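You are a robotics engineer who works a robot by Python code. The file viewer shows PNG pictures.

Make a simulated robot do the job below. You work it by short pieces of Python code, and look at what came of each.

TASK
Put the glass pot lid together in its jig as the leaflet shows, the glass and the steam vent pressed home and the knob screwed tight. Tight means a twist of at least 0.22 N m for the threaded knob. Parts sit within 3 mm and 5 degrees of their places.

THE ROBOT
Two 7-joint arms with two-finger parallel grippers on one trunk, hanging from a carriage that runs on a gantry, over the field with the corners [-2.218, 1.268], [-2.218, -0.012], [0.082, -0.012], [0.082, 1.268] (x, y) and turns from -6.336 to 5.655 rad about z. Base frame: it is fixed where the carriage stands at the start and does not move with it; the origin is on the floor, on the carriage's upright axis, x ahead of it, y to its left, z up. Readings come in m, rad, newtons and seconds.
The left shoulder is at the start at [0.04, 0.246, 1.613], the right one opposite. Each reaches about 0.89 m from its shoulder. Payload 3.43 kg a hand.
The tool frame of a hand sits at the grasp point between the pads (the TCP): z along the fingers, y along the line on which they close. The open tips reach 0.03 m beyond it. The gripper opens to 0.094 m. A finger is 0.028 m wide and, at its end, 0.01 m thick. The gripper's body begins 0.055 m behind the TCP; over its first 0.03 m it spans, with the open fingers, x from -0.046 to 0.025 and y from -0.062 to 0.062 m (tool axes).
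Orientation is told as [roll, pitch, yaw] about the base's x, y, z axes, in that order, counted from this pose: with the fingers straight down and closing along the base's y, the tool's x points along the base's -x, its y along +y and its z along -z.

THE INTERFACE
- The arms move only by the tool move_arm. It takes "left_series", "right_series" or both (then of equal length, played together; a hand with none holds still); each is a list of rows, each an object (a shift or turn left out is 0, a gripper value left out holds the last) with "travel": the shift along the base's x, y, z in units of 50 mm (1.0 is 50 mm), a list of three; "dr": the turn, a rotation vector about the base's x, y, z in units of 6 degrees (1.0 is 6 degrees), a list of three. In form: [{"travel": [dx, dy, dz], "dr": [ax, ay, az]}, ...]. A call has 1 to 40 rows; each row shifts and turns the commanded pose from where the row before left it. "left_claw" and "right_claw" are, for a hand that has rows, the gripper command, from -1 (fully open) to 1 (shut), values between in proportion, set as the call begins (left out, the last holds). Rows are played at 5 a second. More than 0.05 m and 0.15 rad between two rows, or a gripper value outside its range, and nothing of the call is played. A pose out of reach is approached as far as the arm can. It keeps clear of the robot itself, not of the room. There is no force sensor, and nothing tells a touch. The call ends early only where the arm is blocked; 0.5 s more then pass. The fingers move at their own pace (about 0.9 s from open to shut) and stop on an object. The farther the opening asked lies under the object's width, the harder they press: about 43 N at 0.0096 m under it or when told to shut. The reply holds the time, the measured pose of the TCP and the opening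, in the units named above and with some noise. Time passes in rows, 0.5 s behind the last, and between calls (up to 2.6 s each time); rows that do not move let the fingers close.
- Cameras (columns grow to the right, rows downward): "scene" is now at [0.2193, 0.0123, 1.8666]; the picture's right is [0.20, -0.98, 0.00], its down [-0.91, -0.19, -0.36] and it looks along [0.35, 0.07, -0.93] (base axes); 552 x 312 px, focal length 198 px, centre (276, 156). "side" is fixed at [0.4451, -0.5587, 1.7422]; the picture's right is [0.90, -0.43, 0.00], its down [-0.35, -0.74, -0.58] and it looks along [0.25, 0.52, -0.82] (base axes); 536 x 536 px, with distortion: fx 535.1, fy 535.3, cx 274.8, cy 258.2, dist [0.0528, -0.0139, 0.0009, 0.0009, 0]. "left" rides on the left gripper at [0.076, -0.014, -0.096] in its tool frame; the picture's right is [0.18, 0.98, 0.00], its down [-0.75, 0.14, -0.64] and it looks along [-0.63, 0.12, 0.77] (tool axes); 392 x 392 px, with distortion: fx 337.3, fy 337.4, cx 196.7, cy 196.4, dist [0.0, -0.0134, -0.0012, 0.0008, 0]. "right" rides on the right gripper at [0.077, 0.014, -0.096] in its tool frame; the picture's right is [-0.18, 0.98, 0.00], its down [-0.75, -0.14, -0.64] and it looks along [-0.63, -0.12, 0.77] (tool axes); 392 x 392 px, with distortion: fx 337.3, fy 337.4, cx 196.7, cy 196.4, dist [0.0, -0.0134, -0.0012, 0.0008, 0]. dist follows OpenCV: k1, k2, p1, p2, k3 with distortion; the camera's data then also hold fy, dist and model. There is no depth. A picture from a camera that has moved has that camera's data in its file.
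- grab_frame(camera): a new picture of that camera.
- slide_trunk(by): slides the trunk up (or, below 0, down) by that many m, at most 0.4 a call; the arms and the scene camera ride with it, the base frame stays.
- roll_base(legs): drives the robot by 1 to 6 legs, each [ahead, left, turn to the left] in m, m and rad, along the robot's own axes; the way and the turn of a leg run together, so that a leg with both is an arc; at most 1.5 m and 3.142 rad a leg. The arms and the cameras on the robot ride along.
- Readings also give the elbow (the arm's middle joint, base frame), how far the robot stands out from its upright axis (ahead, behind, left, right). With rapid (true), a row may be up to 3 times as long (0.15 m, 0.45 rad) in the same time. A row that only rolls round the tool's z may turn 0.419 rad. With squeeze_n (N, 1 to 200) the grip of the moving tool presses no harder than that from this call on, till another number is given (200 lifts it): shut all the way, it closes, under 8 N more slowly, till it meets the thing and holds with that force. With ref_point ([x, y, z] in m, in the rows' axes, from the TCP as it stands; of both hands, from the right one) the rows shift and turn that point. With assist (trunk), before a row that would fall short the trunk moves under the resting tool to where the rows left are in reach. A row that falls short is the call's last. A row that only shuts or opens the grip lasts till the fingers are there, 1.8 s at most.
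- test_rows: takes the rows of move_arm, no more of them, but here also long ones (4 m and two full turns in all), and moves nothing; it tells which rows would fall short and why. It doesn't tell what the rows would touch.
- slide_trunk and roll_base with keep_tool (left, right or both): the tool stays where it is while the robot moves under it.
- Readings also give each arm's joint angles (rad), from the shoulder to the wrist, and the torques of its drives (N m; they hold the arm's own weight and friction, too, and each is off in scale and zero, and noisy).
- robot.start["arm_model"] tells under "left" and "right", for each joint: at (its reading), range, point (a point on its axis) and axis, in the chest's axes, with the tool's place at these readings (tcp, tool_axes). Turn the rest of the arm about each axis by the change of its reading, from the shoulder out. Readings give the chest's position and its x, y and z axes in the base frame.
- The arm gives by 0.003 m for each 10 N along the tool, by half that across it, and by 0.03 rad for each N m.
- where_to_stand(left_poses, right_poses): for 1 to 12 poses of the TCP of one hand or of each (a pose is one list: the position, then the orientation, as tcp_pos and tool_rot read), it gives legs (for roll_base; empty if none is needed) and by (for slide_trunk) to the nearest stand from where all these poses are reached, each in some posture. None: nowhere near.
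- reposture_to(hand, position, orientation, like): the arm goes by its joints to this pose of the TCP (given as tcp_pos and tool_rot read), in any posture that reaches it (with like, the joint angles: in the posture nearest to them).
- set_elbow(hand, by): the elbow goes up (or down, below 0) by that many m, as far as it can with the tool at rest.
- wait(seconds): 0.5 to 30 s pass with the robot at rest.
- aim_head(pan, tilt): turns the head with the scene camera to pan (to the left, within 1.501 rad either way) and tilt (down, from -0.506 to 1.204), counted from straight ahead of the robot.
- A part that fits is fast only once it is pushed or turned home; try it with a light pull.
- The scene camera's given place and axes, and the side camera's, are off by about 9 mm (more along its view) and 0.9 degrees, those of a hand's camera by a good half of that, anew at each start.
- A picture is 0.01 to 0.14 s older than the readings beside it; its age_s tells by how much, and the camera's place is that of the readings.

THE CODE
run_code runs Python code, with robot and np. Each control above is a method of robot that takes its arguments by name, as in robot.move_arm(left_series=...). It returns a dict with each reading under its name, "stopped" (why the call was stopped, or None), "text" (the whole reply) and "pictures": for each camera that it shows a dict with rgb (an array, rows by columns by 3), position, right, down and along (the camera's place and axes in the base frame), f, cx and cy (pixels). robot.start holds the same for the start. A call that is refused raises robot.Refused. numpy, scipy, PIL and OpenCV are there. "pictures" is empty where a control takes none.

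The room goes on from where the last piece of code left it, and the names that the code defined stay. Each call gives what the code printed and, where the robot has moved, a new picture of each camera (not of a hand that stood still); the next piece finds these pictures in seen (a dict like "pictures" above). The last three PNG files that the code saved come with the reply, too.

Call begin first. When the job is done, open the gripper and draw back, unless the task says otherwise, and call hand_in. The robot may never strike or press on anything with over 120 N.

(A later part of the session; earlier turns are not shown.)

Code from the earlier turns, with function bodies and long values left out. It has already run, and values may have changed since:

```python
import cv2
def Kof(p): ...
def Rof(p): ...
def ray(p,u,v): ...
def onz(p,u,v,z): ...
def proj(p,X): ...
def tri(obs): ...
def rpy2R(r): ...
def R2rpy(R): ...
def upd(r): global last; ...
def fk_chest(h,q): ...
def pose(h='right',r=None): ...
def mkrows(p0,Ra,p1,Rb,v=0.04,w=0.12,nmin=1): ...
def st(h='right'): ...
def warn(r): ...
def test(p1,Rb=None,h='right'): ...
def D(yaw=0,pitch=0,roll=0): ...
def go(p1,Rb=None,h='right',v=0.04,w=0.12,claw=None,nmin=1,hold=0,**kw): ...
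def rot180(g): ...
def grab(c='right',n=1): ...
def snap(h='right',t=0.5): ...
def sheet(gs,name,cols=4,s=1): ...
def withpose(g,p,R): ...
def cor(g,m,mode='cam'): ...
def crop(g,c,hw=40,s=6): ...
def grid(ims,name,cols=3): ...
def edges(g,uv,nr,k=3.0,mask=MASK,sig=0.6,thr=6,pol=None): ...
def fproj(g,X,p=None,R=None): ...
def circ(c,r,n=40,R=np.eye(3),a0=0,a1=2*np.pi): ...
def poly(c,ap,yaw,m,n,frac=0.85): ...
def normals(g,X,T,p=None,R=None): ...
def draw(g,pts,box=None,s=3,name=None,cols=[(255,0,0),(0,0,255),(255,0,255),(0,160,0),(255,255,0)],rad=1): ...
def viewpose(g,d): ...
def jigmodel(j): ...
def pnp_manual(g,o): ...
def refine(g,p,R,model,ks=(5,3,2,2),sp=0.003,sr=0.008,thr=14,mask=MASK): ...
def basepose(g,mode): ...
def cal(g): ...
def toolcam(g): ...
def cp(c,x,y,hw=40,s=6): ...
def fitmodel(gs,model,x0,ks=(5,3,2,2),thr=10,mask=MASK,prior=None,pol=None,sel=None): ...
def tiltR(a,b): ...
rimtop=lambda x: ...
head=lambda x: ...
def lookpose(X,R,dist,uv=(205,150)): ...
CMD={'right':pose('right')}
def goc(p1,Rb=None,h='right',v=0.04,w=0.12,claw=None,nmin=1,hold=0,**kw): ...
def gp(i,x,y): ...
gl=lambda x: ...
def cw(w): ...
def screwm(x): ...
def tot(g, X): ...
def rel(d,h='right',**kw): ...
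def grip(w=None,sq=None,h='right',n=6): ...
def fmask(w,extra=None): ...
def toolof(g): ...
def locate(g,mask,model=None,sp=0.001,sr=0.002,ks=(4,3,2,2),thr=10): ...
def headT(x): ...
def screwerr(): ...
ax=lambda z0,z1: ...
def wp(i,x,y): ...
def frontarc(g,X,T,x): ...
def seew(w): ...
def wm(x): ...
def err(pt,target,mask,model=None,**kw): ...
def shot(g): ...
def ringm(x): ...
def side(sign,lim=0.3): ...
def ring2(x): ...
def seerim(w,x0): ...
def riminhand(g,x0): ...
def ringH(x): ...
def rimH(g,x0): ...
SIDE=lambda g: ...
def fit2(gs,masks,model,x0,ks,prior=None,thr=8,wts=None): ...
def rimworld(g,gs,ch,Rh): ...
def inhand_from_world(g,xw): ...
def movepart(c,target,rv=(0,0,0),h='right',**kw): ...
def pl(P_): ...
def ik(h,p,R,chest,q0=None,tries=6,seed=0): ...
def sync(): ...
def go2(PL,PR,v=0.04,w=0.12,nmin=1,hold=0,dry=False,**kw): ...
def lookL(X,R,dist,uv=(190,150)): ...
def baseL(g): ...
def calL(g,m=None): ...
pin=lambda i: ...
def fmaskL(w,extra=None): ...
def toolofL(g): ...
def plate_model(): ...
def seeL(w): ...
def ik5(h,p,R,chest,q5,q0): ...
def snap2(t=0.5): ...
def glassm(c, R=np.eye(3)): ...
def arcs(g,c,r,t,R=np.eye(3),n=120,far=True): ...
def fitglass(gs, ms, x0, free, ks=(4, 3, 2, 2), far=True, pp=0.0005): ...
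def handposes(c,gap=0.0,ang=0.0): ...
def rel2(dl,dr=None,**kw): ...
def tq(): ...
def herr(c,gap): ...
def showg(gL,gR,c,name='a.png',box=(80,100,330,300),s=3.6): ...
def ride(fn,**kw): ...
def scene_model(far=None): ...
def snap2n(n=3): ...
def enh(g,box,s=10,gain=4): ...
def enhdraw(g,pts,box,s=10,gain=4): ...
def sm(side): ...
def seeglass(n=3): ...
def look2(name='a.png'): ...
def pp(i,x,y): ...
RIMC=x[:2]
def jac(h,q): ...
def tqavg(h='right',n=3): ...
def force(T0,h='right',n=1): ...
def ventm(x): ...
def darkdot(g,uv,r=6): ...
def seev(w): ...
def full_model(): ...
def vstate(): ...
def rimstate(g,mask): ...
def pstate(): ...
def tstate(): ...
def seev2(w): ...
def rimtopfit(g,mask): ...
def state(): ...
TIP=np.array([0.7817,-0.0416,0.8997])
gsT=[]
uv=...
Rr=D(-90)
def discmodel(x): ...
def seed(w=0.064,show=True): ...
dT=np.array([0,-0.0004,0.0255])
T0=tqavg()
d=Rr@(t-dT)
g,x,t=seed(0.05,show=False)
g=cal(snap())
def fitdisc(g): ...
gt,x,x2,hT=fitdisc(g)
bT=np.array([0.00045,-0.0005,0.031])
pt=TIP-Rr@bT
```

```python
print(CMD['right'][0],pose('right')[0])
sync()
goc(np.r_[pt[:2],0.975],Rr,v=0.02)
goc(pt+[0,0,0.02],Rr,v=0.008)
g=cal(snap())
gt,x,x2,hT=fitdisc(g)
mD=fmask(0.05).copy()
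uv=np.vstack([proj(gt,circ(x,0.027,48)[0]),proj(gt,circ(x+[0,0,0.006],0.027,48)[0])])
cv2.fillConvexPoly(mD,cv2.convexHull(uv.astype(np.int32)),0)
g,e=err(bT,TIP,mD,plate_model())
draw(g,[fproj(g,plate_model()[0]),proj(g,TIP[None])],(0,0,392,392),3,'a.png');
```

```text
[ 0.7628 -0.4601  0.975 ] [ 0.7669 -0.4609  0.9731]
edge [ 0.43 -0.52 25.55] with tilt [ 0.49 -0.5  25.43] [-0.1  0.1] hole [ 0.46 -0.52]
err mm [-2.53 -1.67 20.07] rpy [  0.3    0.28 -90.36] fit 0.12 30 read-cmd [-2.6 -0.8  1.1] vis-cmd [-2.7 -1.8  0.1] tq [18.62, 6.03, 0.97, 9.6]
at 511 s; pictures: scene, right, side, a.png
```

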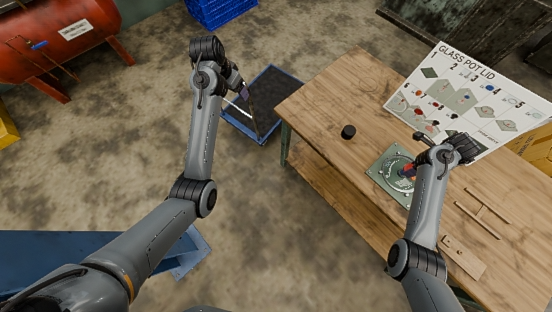

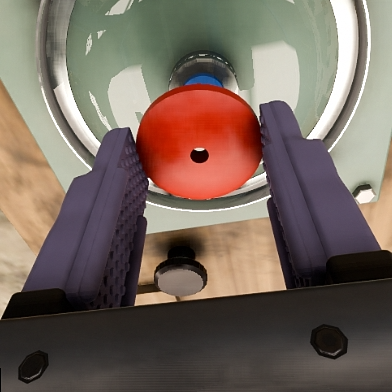

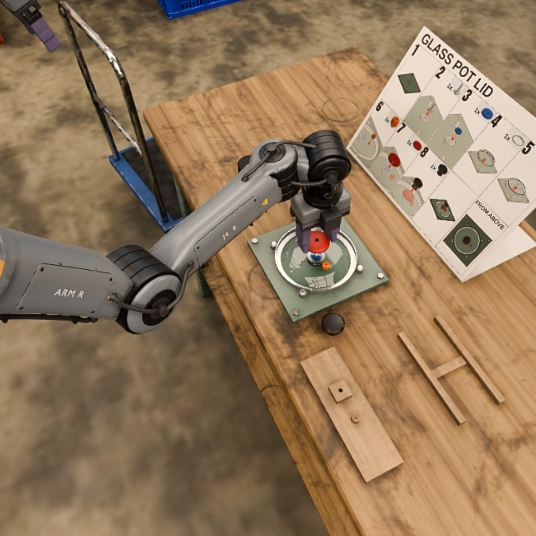

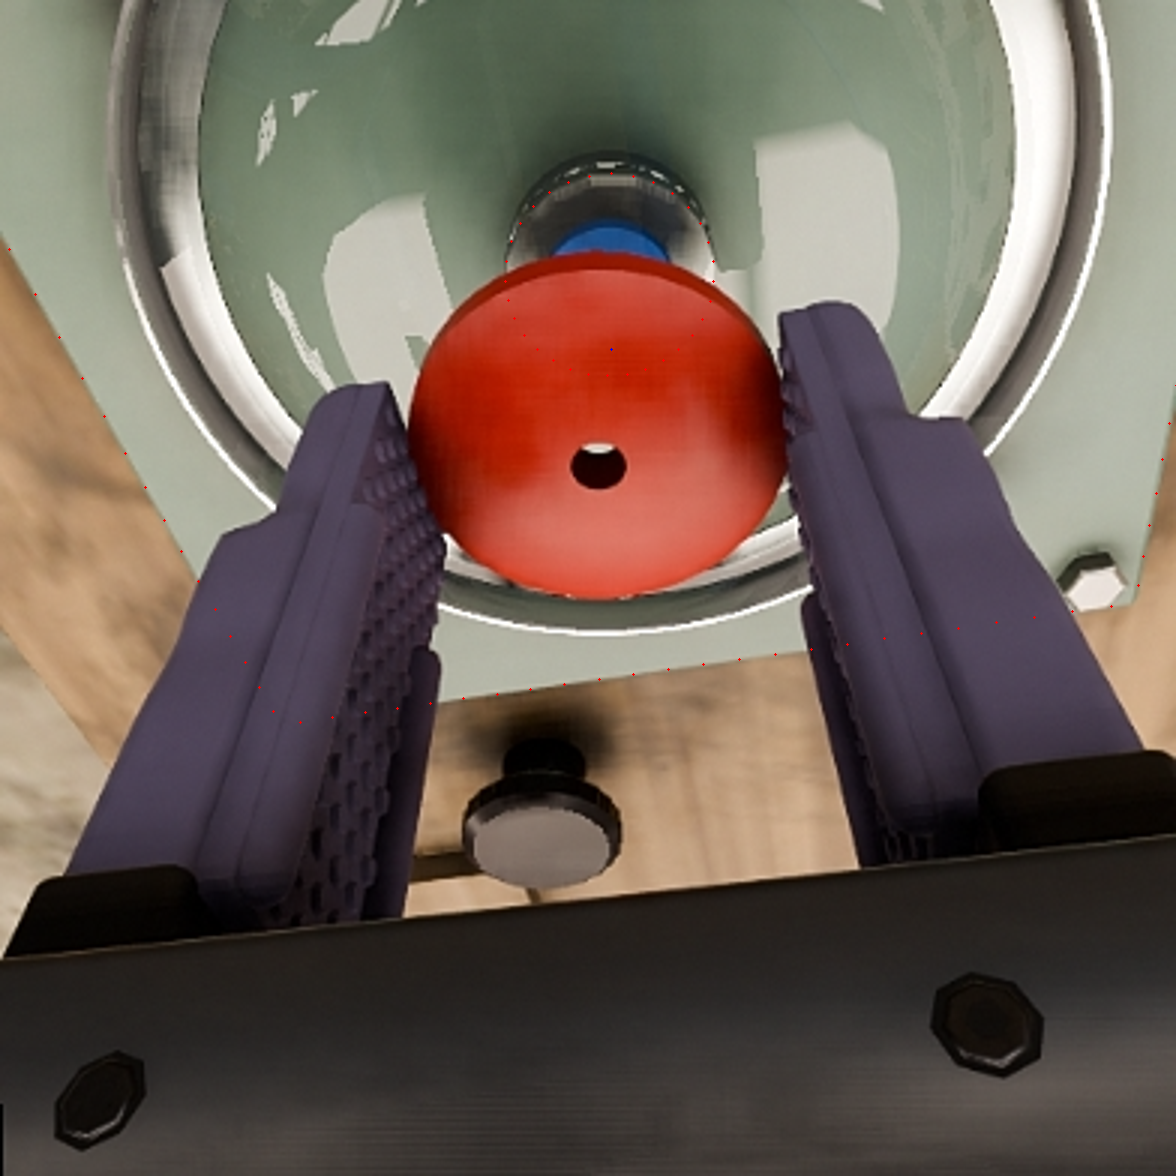

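```python
print(RIMC)
def fm(*a,**k):
    o=fitmodel(*a,**k); return o
o=fm(gsT,lambda x: circ(x[:3],x[3],96),np.array([0.7815,-0.0414,0.8633,0.0697]),ks=(3,2,2),mask=fmask(0.07))
print(o)
xi=o[0] if isinstance(o,tuple) else o
ims=[]
for gg in gsT:
    ims.append(draw(gg,[fproj(gg,circ(xi[:3],xi[3],96)[0]),fproj(gg,circ(np.array([0.7815,-0.0414,0.8737]),0.080,96)[0])],(30,0,370,260),3))
grid(ims[:2],'a.png',1)
```

```text
1, -0.8058],
       [ 0.5469, -0.8372],
       [ 0.5007, -0.8656],
       [ 0.4535, -0.8913],
       [ 0.4055, -0.9141],
       [ 0.3569, -0.9341],
       [ 0.3078, -0.9515],
       [ 0.2582, -0.9661],
       [ 0.2083, -0.9781],
       [ 0.1581, -0.9874],
       [ 0.1077, -0.9942],
       [ 0.0572, -0.9984],
       [ 0.0067, -1.    ],
       [-0.0438, -0.999 ],
       [-0.0942, -0.9956],
       [-0.1444, -0.9895],
       [-0.1944, -0.9809],
       [-0.2441, -0.9697],
       [-0.2934, -0.956 ],
       [-0.3423, -0.9396],
       [-0.3906, -0.9206],
       [-0.4382, -0.8989],
       [-0.4851, -0.8745],
       [-0.5311, -0.8473],
       [-0.5762, -0.8173],
       [-0.6201, -0.7846],
       [-0.6627, -0.7489],
       [-0.7038, -0.7104],
       [-0.7433, -0.669 ],
       [-0.7809, -0.6246],
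       [-0.8165, -0.5774]]), array([False, False, False, False, False, False, False, False, False,
        True,  True,  True,  True,  True,  True,  True,  True,  True,
        True,  True,  True, False, False, False, False, False, False,
       False, False, False, False, False, False, False, False, False,
       False, False, False,  True,  True,  True,  True,  True,  True,
        True,  True,  True,  True,  True,  True,  True,  True,  True,
        True,  True, False, False, False, False, False, False, False,
       False,  True,  True,  True,  True,  True,  True,  True,  True,
        True,  True,  True,  True,  True,  True,  True,  True,  True,
        True,  True,  True,  True,  True,  True,  True,  True,  True,
        True,  True,  True, False, False, False]), array([0.7482, 0.0477, 1.0627]), array([[ 0.9448,  0.2514,  0.2099],
       [ 0.3275, -0.7199, -0.612 ],
       [-0.0027,  0.647 , -0.7625]])), (array([[210.7948, 190.6405],
       [216.6061, 189.619 ],
       [222.4783, 188.7359],
       [228.0982, 186.7891],
       [233.7273, 184.877 ],
       [239.3121, 182.7717],
       [245.4094, 181.5886],
       [250.8255, 178.7828],
       [255.9953, 175.4913],
       [261.1262, 172.0885],
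       [266.0511, 168.331 ],
       [270.7995, 164.2908],
       [275.4003, 160.0139],
       [279.6726, 155.3432],
       [283.7924, 150.4698],
       [287.5301, 145.2295],
       [290.0101, 139.1453],
       [294.7662, 134.3201],
       [296.025 , 127.5929],
       [300.1202, 122.0529],
       [300.3539, 115.023 ],
       [302.2519, 108.5278],
       [303.6487, 101.8112],
       [305.5417,  95.0019],
       [306.3733,  87.8996],
       [306.037 ,  80.6583],
       [305.4925,  73.3313],
       [304.2623,  65.9757],
       [302.394 ,  58.6451],
       [300.1025,  51.3204],
       [297.2169,  44.0809],
       [293.6951,  36.9967],
       [289.6876,  30.0368],
       [285.0077,  23.3625],
       [279.8224,  16.9218],
       [274.1895,  10.6992],
       [267.8669,   5.0039],
       [260.9423,  -0.1116],
       [253.8948,  -5.2465],
       [246.472 , -10.0871],
       [238.3488, -13.8359],
       [229.912 , -17.023 ],
       [221.1673, -19.4519],
       [212.0517, -20.1654],
       [203.0136, -20.7231],
       [194.0089, -22.7183],
       [184.9622, -20.998 ],
       [176.0074, -19.9346],
       [166.97  , -19.2048],
       [158.5236, -16.0463],
       [150.0692, -13.2859],
       [141.3711, -10.9911],
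       [133.9676,  -6.1244],
       [125.8952,  -2.4925],
       [119.7525,   3.7338],
       [113.3766,   9.3584],
       [107.4616,  15.3179],
       [102.2633,  21.7644],
       [ 97.6055,  28.4607],
       [ 93.3989,  35.3126],
       [ 89.8363,  42.3924],
       [ 86.8683,  49.616 ],
       [ 84.5558,  56.9527],
       [ 82.572 ,  64.2751],
       [ 81.4927,  71.6737],
       [ 80.9076,  79.0104],
       [ 80.6847,  86.262 ],
       [ 80.9256,  93.4203],
       [ 81.5545, 100.4724],
       [ 83.1328, 107.2829],
       [ 84.7164, 113.9923],
       [ 86.7877, 120.4878],
       [ 89.4493, 126.6793],
       [ 91.109 , 133.3092],
       [ 96.2896, 137.9913],
       [100.1238, 143.2063],
       [102.5853, 149.3677],
       [105.9586, 154.9455],
       [112.1445, 157.8855],
       [114.8358, 164.1697],
       [120.4374, 167.3204],
       [125.3909, 171.0796],
       [130.4372, 174.648 ],
       [135.6441, 177.9187],
       [141.0506, 180.7796],
       [146.5481, 183.3907],
       [152.1397, 185.7304],
       [157.8367, 187.7344],
       [163.6038, 189.462 ],
       [169.5266, 190.4641],
       [175.5346, 190.6802],
       [181.288 , 192.4787],
       [187.2694, 192.1962],
       [193.1753, 193.5188],
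       [199.148 , 193.4721],
       [204.9898, 191.8201]]), array([[-0.1466, -0.9892],
       [-0.1969, -0.9804],
       [-0.247 , -0.969 ],
       [-0.2967, -0.955 ],
       [-0.3459, -0.9383],
       [-0.3947, -0.9188],
       [-0.4427, -0.8967],
       [-0.4901, -0.8717],
       [-0.5365, -0.8439],
       [-0.5819, -0.8133],
       [-0.6261, -0.7797],
       [-0.669 , -0.7433],
       [-0.7103, -0.7039],
       [-0.7499, -0.6615],
       [-0.7875, -0.6163],
       [-0.823 , -0.568 ],
       [-0.856 , -0.5169],
       [-0.8863, -0.463 ],
       [-0.9137, -0.4064],
       [-0.9378, -0.3472],
       [-0.9584, -0.2855],
       [-0.9751, -0.2216],
       [-0.9878, -0.1556],
       [-0.9961, -0.088 ],
       [-0.9998, -0.0189],
       [-0.9987,  0.0512],
       [-0.9925,  0.122 ],
       [-0.9812,  0.193 ],
       [-0.9646,  0.2637],
       [-0.9426,  0.3338],
       [-0.9154,  0.4026],
       [-0.8828,  0.4698],
       [-0.845 ,  0.5348],
       [-0.8022,  0.5971],
       [-0.7546,  0.6562],
       [-0.7024,  0.7118],
       [-0.646 ,  0.7634],
       [-0.5856,  0.8106],
       [-0.5217,  0.8531],
       [-0.4546,  0.8907],
       [-0.3848,  0.923 ],
       [-0.3126,  0.9499],
       [-0.2385,  0.9711],
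       [-0.163 ,  0.9866],
       [-0.0864,  0.9963],
       [-0.0093,  1.    ],
       [ 0.068 ,  0.9977],
       [ 0.1448,  0.9895],
       [ 0.2209,  0.9753],
       [ 0.2957,  0.9553],
       [ 0.3687,  0.9296],
       [ 0.4395,  0.8982],
       [ 0.5077,  0.8615],
       [ 0.5728,  0.8197],
       [ 0.6344,  0.773 ],
       [ 0.6922,  0.7217],
       [ 0.7456,  0.6664],
       [ 0.7945,  0.6073],
       [ 0.8385,  0.545 ],
       [ 0.8774,  0.4798],
       [ 0.911 ,  0.4124],
       [ 0.9392,  0.3433],
       [ 0.9621,  0.2729],
       [ 0.9794,  0.2017],
       [ 0.9915,  0.1304],
       [ 0.9982,  0.0592],
       [ 0.9999, -0.0112],
       [ 0.9967, -0.0806],
       [ 0.9889, -0.1485],
       [ 0.9767, -0.2146],
       [ 0.9604, -0.2787],
       [ 0.9402, -0.3406],
       [ 0.9165, -0.3999],
       [ 0.8896, -0.4567],
       [ 0.8597, -0.5107],
       [ 0.8272, -0.5619],
       [ 0.7922, -0.6103],
       [ 0.755 , -0.6557],
       [ 0.7159, -0.6982],
       [ 0.6751, -0.7377],
       [ 0.6327, -0.7744],
       [ 0.5889, -0.8082],
       [ 0.544 , -0.8391],
       [ 0.498 , -0.8672],
       [ 0.4511, -0.8925],
       [ 0.4034, -0.915 ],
       [ 0.355 , -0.9349],
       [ 0.3061, -0.952 ],
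       [ 0.2566, -0.9665],
       [ 0.2068, -0.9784],
       [ 0.1567, -0.9876],
       [ 0.1063, -0.9943],
       [ 0.0558, -0.9984],
       [ 0.0051, -1.    ],
       [-0.0455, -0.999 ],
       [-0.0961, -0.9954]]), array([False, False,  True, False, False, False,  True,  True,  True,
        True,  True,  True,  True,  True, False, False, False, False,
       False, False, False, False, False, False, False,  True,  True,
        True,  True,  True,  True,  True,  True,  True,  True,  True,
        True, False, False, False, False, False, False, False, False,
       False, False, False, False, False, False, False, False, False,
        True,  True,  True,  True,  True,  True,  True,  True,  True,
        True,  True,  True,  True,  True,  True,  True,  True,  True,
       False, False, False, False, False, False, False, False, False,
       False,  True,  True,  True,  True,  True,  True,  True,  True,
        True,  True, False,  True,  True,  True]), array([ 0.6887, -0.0224,  1.0634]), array([[ 0.186 ,  0.7533,  0.6308],
       [ 0.9825, -0.1447, -0.1169],
       [ 0.0032,  0.6416, -0.7671]]))])
at 511 s; pictures: a.png
```

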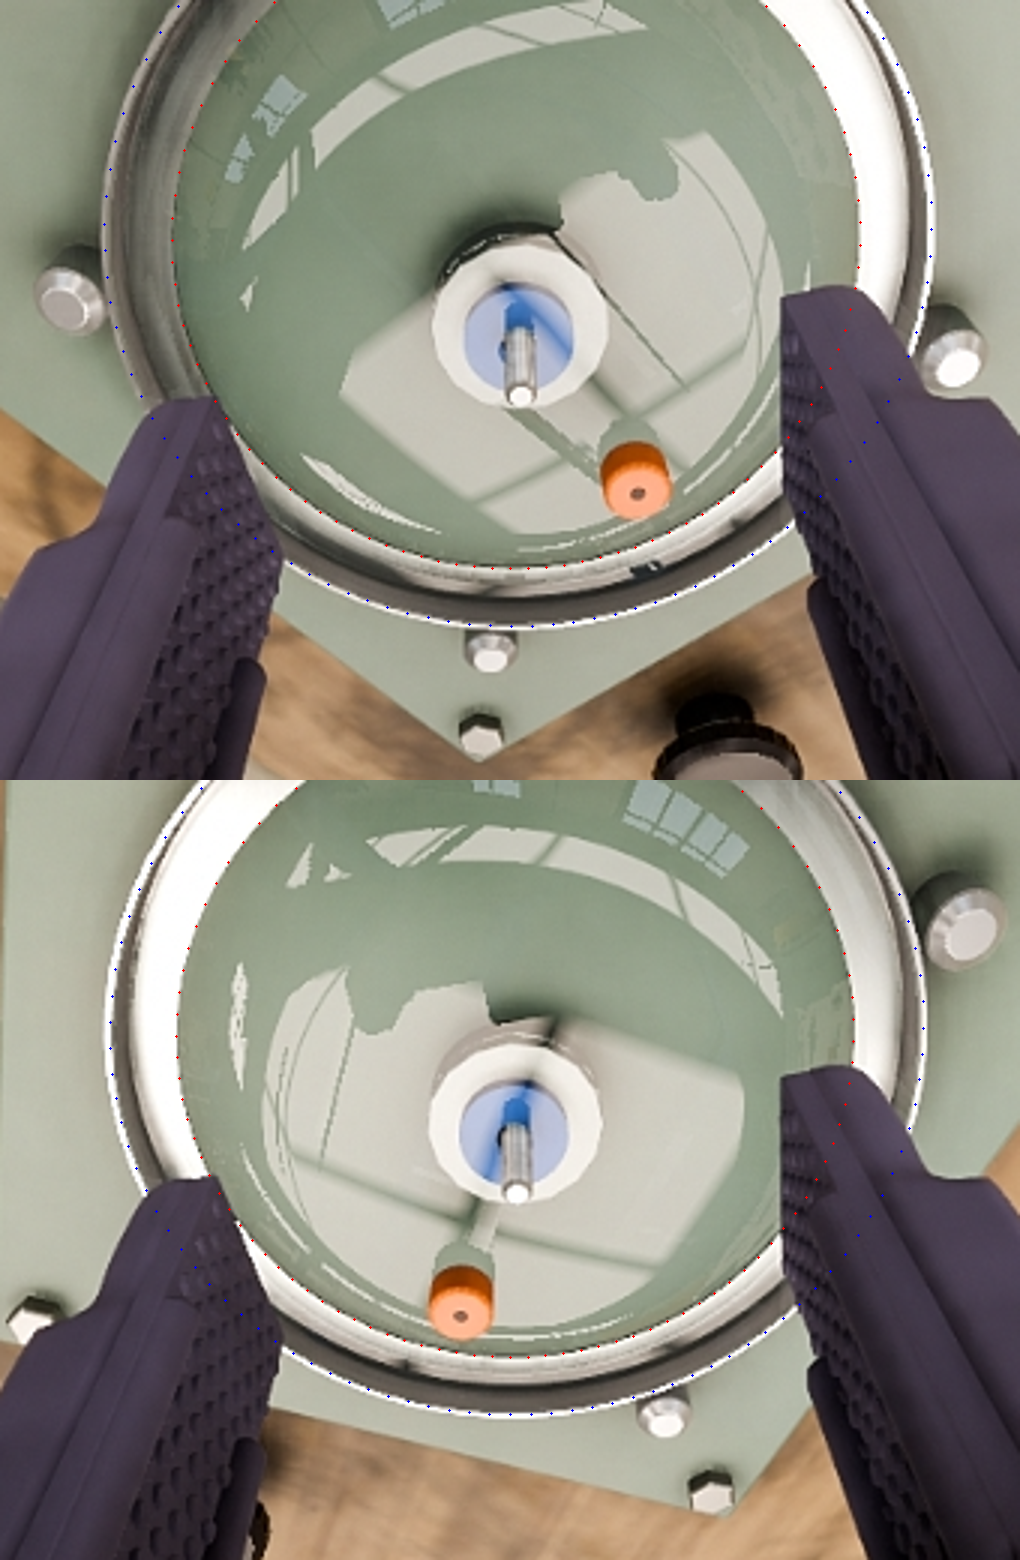

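```python
print(xi)
def lid_model():
    a=plate_model(); b=circ(xi[:3],xi[3],120)
    return np.vstack([a[0],b[0]]),np.vstack([a[1],b[1]])
LM=lid_model()
g,e=err(bT,TIP,mD,LM)
rel([-e[0],-e[1],-(e[2]-0.008)],v=0.003)
g,e=err(bT,TIP,mD,LM)
rel([-e[0],-e[1],-(e[2]-0.0025)],v=0.002)
g,e=err(bT,TIP,mD,LM)
g,e=err(bT,TIP,mD,plate_model())
T0=tqavg()
draw(g,[fproj(g,LM[0]),proj(g,TIP[None])],(0,0,392,280),3,'a.png');
```

```text
[ 0.7813 -0.0413  0.8631  0.0699]
err mm [-2.75 -1.72 19.9 ] rpy [  0.35   0.23 -90.18] fit 0.12 63 read-cmd [-2.5 -0.8  1.1] vis-cmd [-2.9 -1.8 -0.1] tq [18.4, 5.98, 0.92, 8.93]
err mm [-0.72 -0.22  7.95] rpy [  0.33   0.28 -90.23] fit 0.07 64 read-cmd [-4.8 -2.   0.1] vis-cmd [-3.6 -2.1 -0.1] tq [18.79, 5.79, 0.68, 9.47]
err mm [ 0.73 -0.41  2.91] rpy [  0.34   0.3  -90.21] fit 0.09 70 read-cmd [-3.3 -2.2  0.8] vis-cmd [-2.9 -2.5  0.3] tq [18.64, 5.69, 0.19, 9.67]
err mm [ 0.63 -0.55  2.94] rpy [  0.38   0.34 -90.2 ] fit 0.07 17 read-cmd [-3.3 -2.3  0.7] vis-cmd [-3.  -2.7  0.3] tq [18.62, 5.45, 0.95, 9.1]
at 517 s; pictures: scene, right, side, a.png
```

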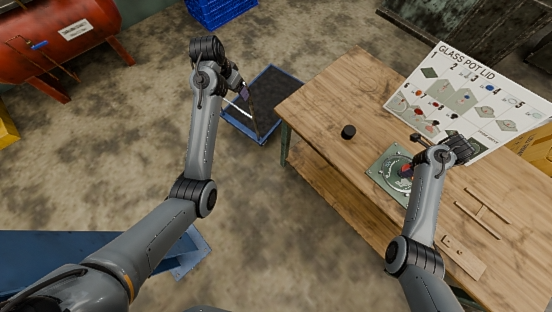

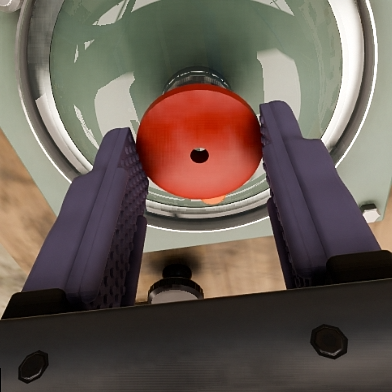

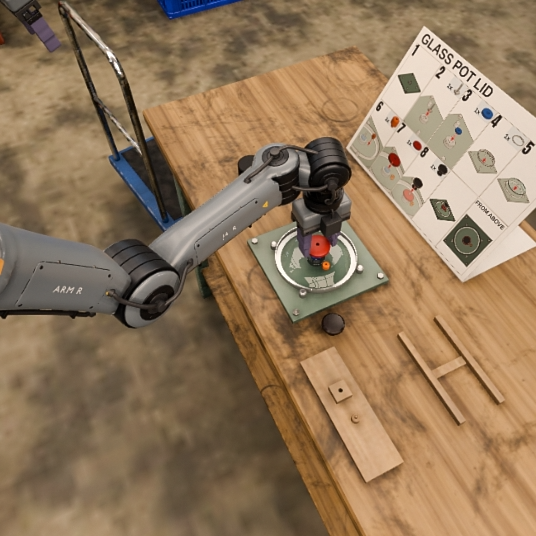

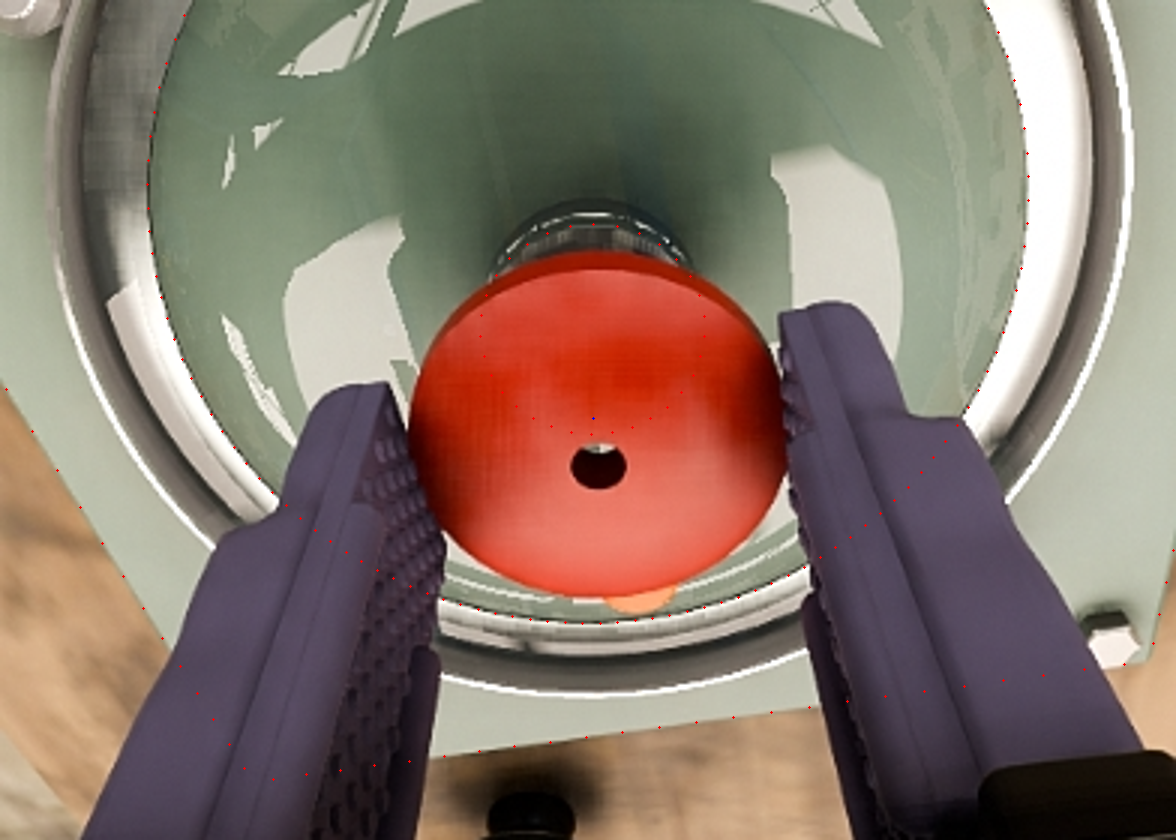

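```python
ims=[]
def dstep(dz,corr=0.6):
    global e,g
    rel([-corr*e[0],-corr*e[1],dz],v=0.0015)
    g,e=err(bT,TIP,mD,LM)
    F,_=force(T0); print('   F',F.round(1))
    fitdisc(g)
    ims.append(draw(g,[],(130,75,270,210),4))
    return F
F=dstep(-0.002)
F=dstep(-0.002)
if abs(F[2])<2: F=dstep(-0.003)
if abs(F[2])<2: F=dstep(-0.004)
grid(ims,'a.png',2)
```

```text
err mm [0.1  0.25 0.39] rpy [  0.3    0.25 -90.24] fit 0.08 66 read-cmd [-3.1 -1.7 -0.6] vis-cmd [-3.2 -2.2 -0.3] tq [18.61, 5.9, 0.28, 9.34]
   F [-0.  -0.1  0.2]
edge [ 0.3  -0.47 25.88] with tilt [ 0.53 -0.47 25.48] [-0.4  0.4] hole [ 0.26 -0.55]
err mm [ 0.6   0.76 -1.41] rpy [  0.32   0.3  -90.21] fit 0.11 68 read-cmd [-2.6  0.1  0.7] vis-cmd [-2.6 -1.5 -0.1] tq [18.6, 5.7, 0.08, 9.42]
   F [ 0.3  0.8 -0.5]
edge [ 0.32 -0.47 25.84] with tilt [ 0.5  -0.48 25.54] [-0.4  0.3] hole [ 0.27 -0.55]
err mm [ 0.01 -0.08 -4.67] rpy [  0.32   0.31 -90.2 ] fit 0.1 64 read-cmd [-3.2 -1.1  0.4] vis-cmd [-2.8 -1.9 -0.3] tq [19.08, 5.47, 0.56, 8.88]
   F [-0.  -0.1  0. ]
edge [ 0.32 -0.47 25.85] with tilt [ 0.54 -0.47 25.47] [-0.4  0.4] hole [ 0.26 -0.56]
err mm [-0.25 -0.28 -9.16] rpy [  0.29   0.31 -90.21] fit 0.1 60 read-cmd [-2.4 -1.8  0.1] vis-cmd [-3.1 -2.2 -0.8] tq [18.08, 5.17, 0.04, 10.0]
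   F [-0.2  0.1  0.2]
edge [ 0.32 -0.47 25.85] with tilt [ 0.58 -0.47 25.39] [-0.4  0.5] hole [ 0.27 -0.59]
at 524 s; pictures: scene, right, side, a.png
```

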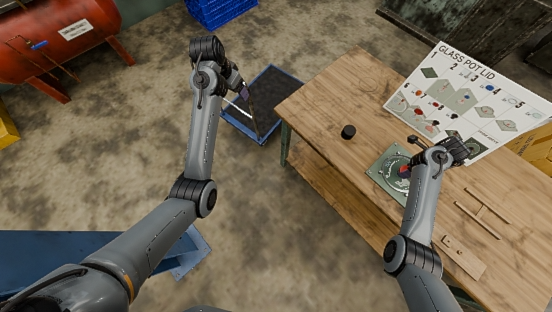

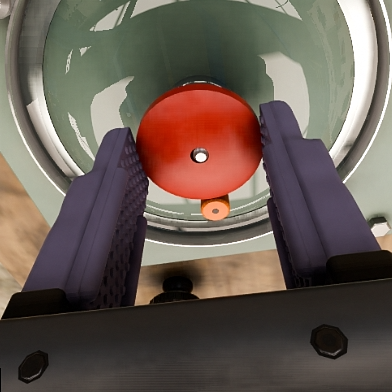

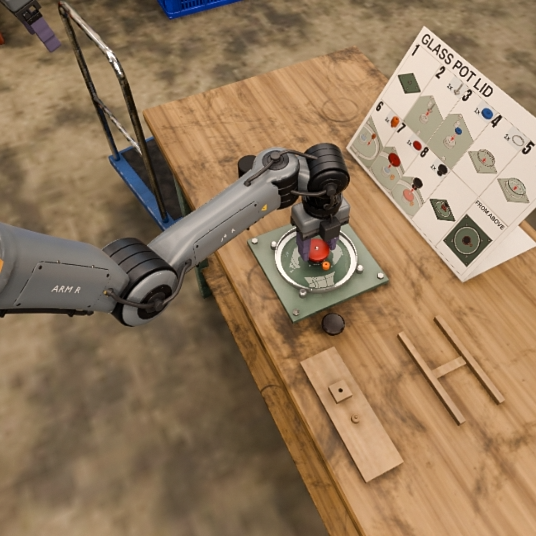

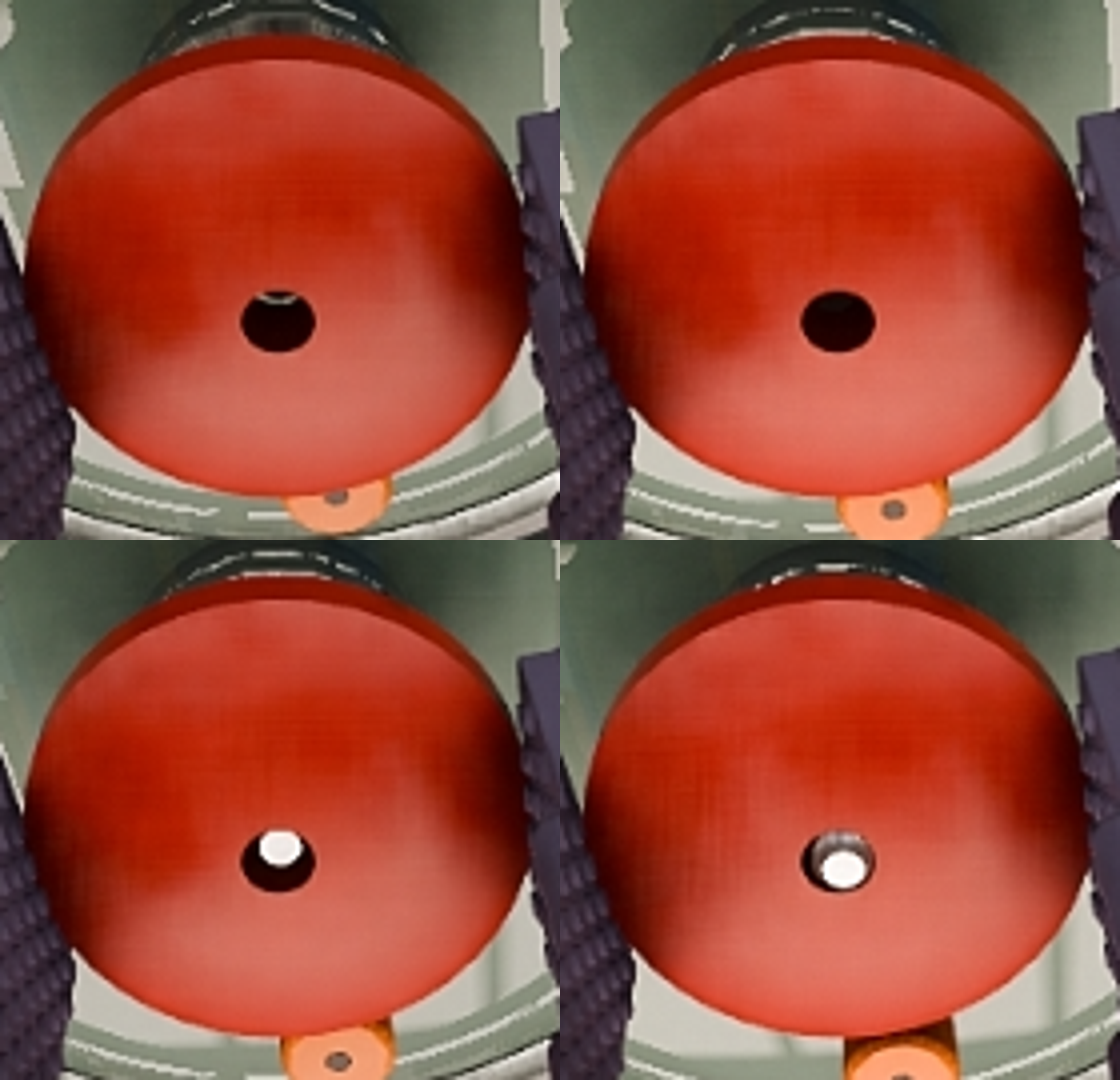

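```python
ims=[]
F=dstep(-0.006)
for i in range(4):
    if F[2]<-1.0 or e[2]<-0.0185: break
    F=dstep(-0.0013,0.4)
grid(ims,'a.png',2)
```

```text
err mm [ -0.62  -0.22 -14.06] rpy [  0.34   0.31 -90.18] fit 0.1 64 read-cmd [-3.6 -3.4 -0.4] vis-cmd [-3.6 -2.3  0.3] tq [18.47, 5.81, -0.01, 9.51]
   F [-0.1 -0.3 -0.5]
edge [ 0.36 -0.48 25.77] with tilt [ 0.61 -0.48 25.32] [-0.4  0.5] hole [ 0.29 -0.63]
err mm [ -0.61  -0.28 -15.14] rpy [  0.34   0.32 -90.23] fit 0.11 63 read-cmd [-4.7 -2.2  0.5] vis-cmd [-3.9 -2.4  0.5] tq [19.04, 4.87, 0.31, 9.75]
   F [ 0.1  0.  -0.5]
edge [ 0.35 -0.49 25.78] with tilt [ 0.63 -0.48 25.29] [-0.4  0.5] hole [ 0.28 -0.63]
err mm [  0.28   0.44 -16.58] rpy [  0.27   0.33 -90.18] fit 0.13 63 read-cmd [-3.1 -1.8  0.4] vis-cmd [-3.2 -1.8  0.4] tq [17.62, 5.49, 0.44, 8.78]
   F [-0.1  0.7 -2. ]
edge [ 0.58 -0.45 25.37] with tilt [ 0.64 -0.46 25.27] [-0.3  0.1] hole [ 0.36 -0.46]
at 529 s; pictures: scene, right, side, a.png
```

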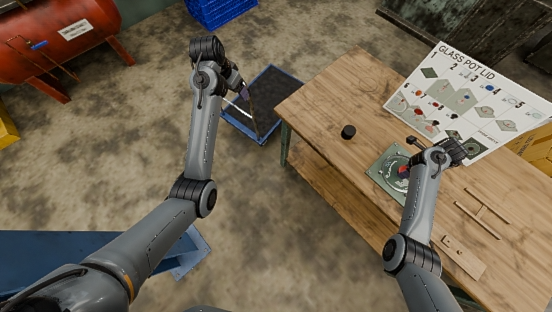

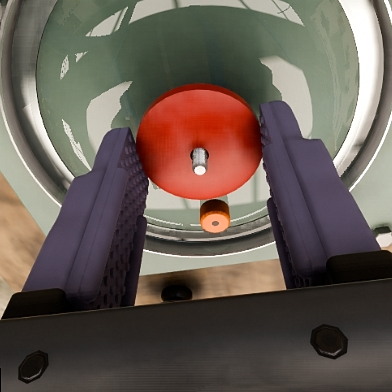

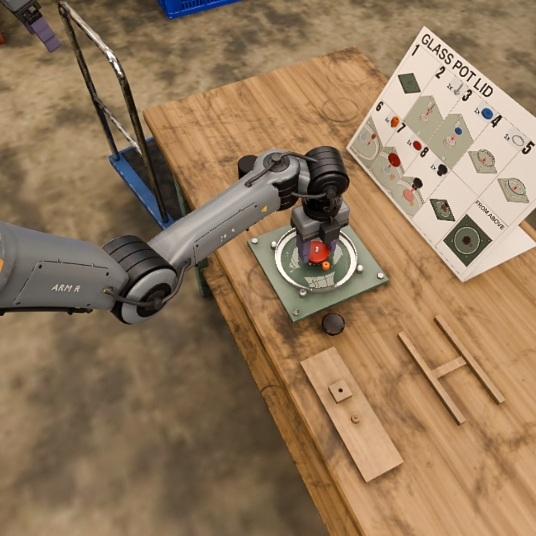

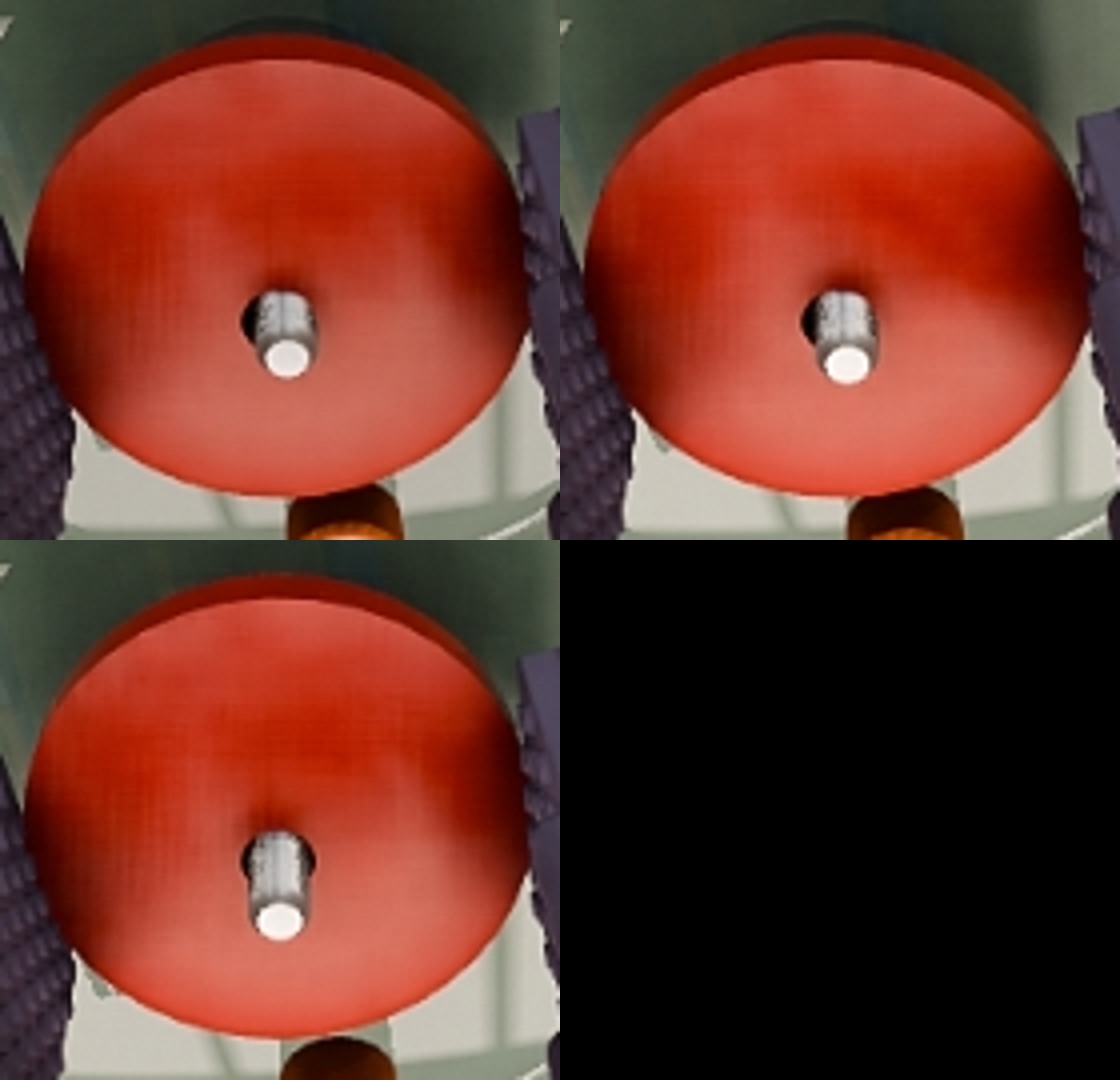

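```python
grip(0.06,n=6)
rel([0,0,0.035],v=0.006)
grip(0.07,n=2)
gsD=[];ims=[]
for yaw in [-90,-30]:
    R=D(yaw)
    p=lookpose(np.array([0.7817,-0.0416,0.885]),R,0.19,(196,120))
    goc(p,R,v=0.01)
    g=locate(cal(snap()),fmask(0.07),LM); gsD.append(g)
o=fitmodel(gsD,lambda x: circ(x[:3],0.0249,60),np.array([0.7817,-0.0416,0.8885]),ks=(4,3,2),mask=fmask(0.07)); xd=o[0]
print('disc edge',xd)
for g in gsD:
    uv=np.ravel(proj(g,TIP))
    ims.append(draw(g,[proj(g,circ(xd,0.0249,48)[0]),proj(g,TIP[None])],(int(uv[0])-70,int(uv[1])-80,int(uv[0])+70,int(uv[1])+60),5))
grid(ims,'a.png',2)
```

```text
width 0.0601
width 0.0699
disc edge [ 0.7819 -0.0409  0.8884]
at 538 s; pictures: scene, right, side, a.png
```

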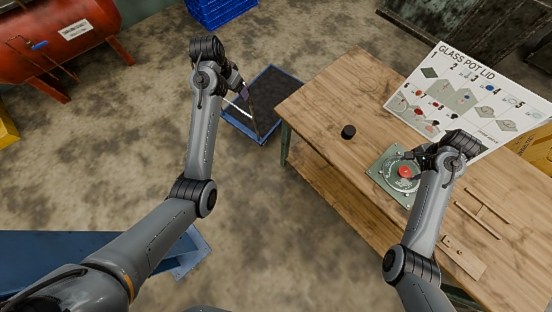

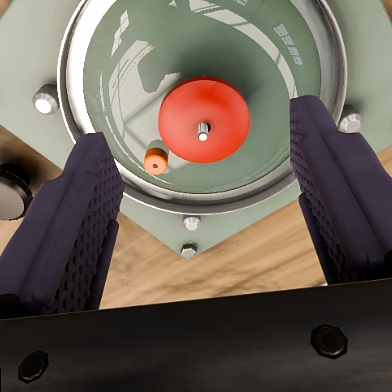

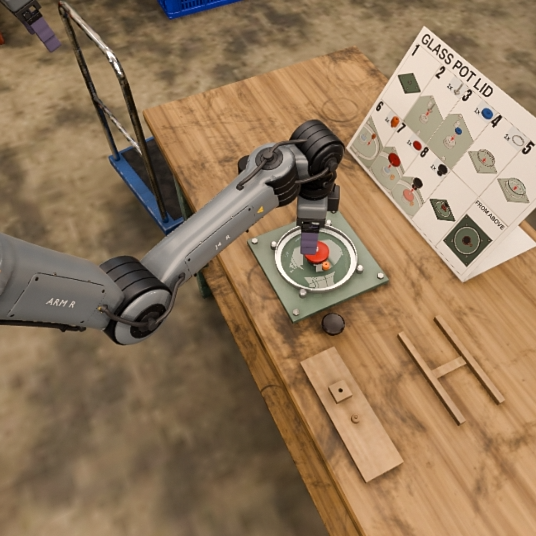

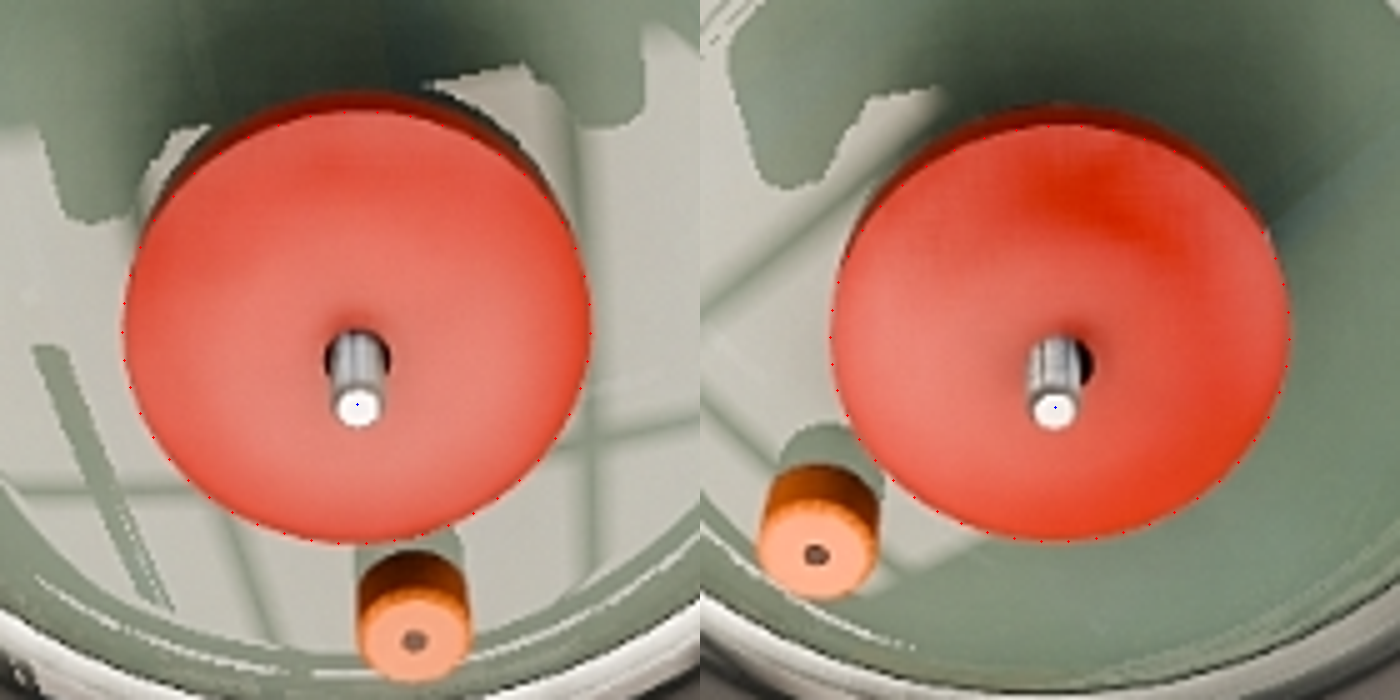

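```python
KN=np.array([0.737,-0.1886,0.8756])
gsK=[];ims=[]
rel([0,0,0.01],v=0.01)
for yaw in [0,-65,-130]:
    R=D(yaw)
    p=lookpose(np.array([0.737,-0.1886,0.867]),R,0.165,(200,110))
    print(p)
    goc(np.r_[p[:2],max(p[2],0.965)] if yaw==0 else p,R,v=0.015)
    if yaw==0: goc(p,R,v=0.01)
    g=cal(snap()); gsK.append(g)
    uv=np.ravel(proj(g,KN))
    ims.append(draw(g,[proj(g,circ(KN,0.0212,48)[0])],(int(uv[0])-60,int(uv[1])-80,int(uv[0])+60,int(uv[1])+50),4))
def bright(im,gam=0.5): return (255*(im/255.)**gam).astype(np.uint8)
grid(ims+[bright(i) for i in ims],'a.png',3)
```

```text
[ 0.7373 -0.1887  0.9285]
[ 0.737  -0.1889  0.9285]
[ 0.7367 -0.1888  0.9285]
at 549 s; pictures: scene, right, side, a.png
```

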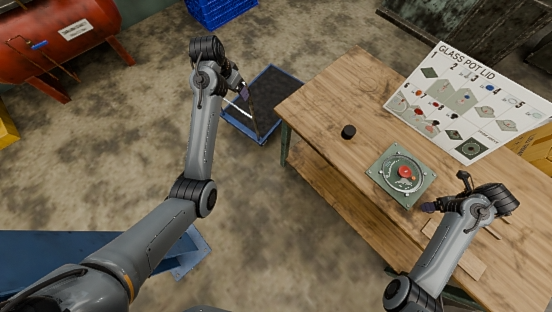

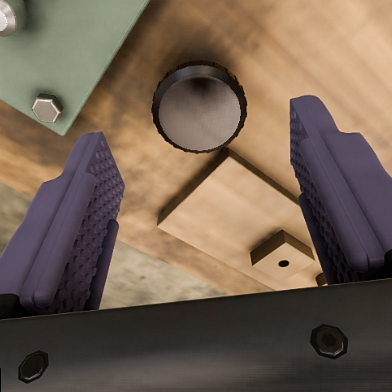

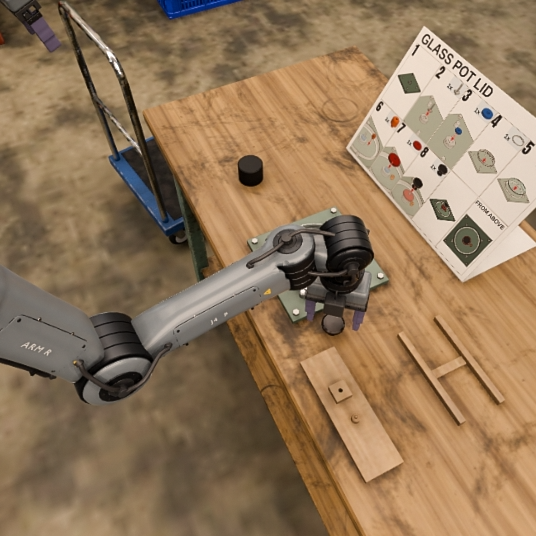

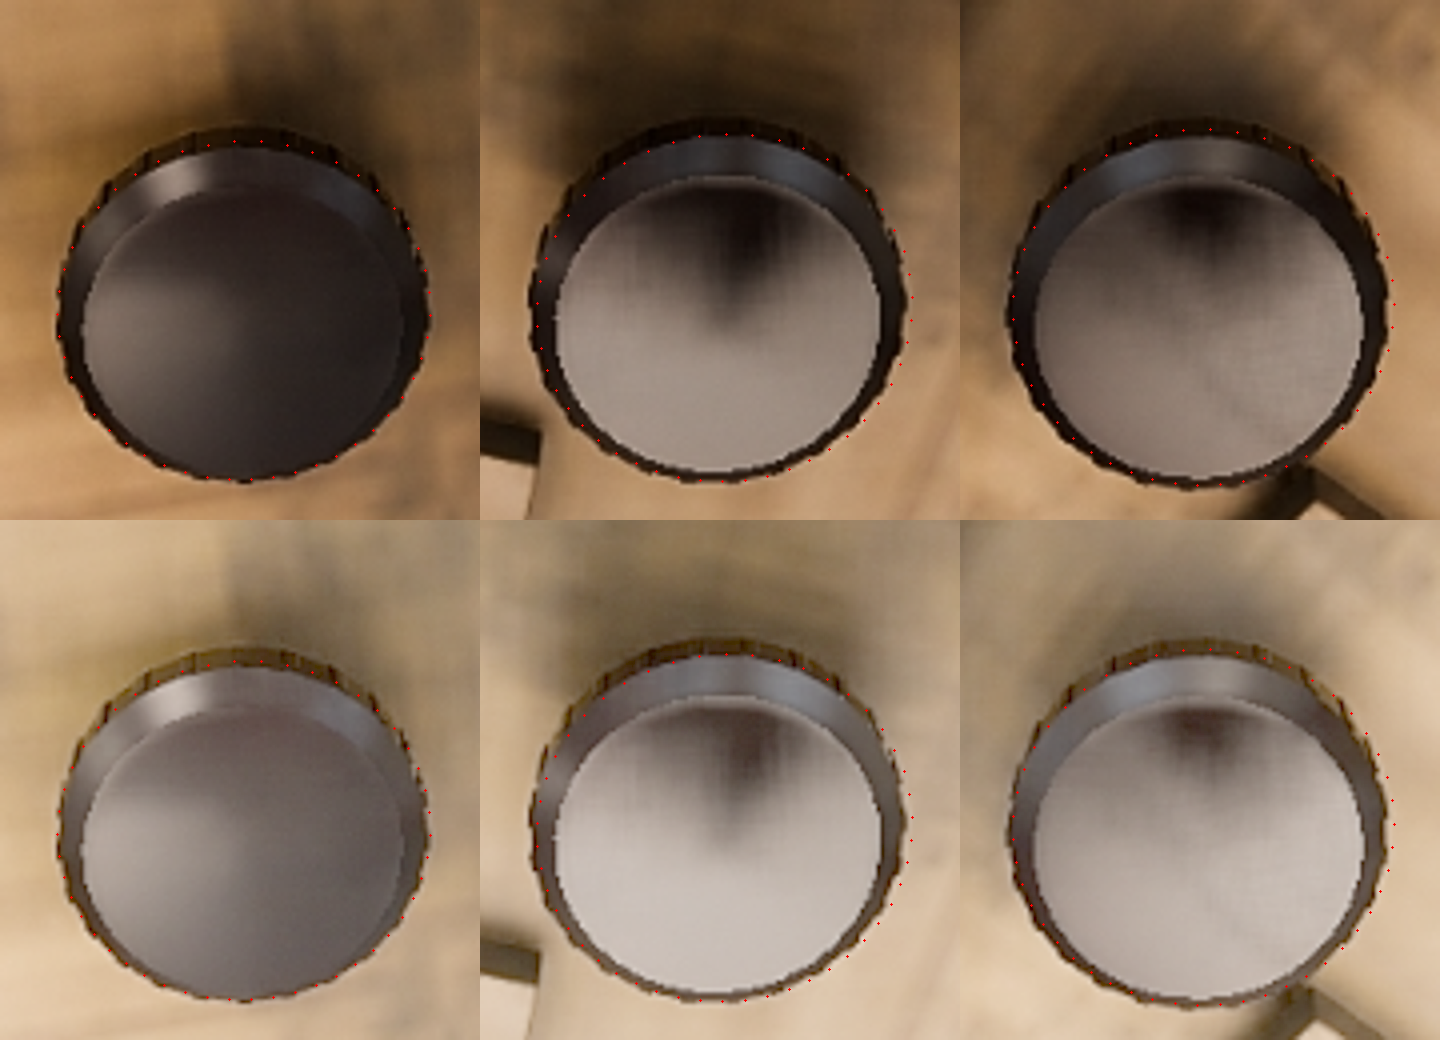

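```python
gl=[]
for g in gsK:
    g2=locate(g,fmask(0.07),LM); gl.append(g2)
    print((np.array(g2['position'])-np.array(g['position'])).round(4))
for G in (gsK,gl):
    o=fitmodel(G,lambda x: circ(x[:3],x[3],60),np.array([0.7366,-0.1886,0.879,0.018]),ks=(4,3,2),mask=fmask(0.07)); xk=o[0]
    print(xk)
# slanting look: knob low in the picture
rel([0,0,0.03],v=0.01)
R=D(-130)
p=lookpose(np.array([0.737,-0.1886,0.865]),R,0.20,(200,250))
print(p)
```

```text
[-0.0002  0.0003 -0.0002]
[-0.0001  0.0002 -0.0002]
[ 0.0007  0.     -0.0006]
[ 0.7362 -0.1886  0.8786  0.018 ]
[ 0.7369 -0.1884  0.8805  0.018 ]
[ 0.798  -0.138   0.9087]
at 550 s; pictures: scene, right, side
```

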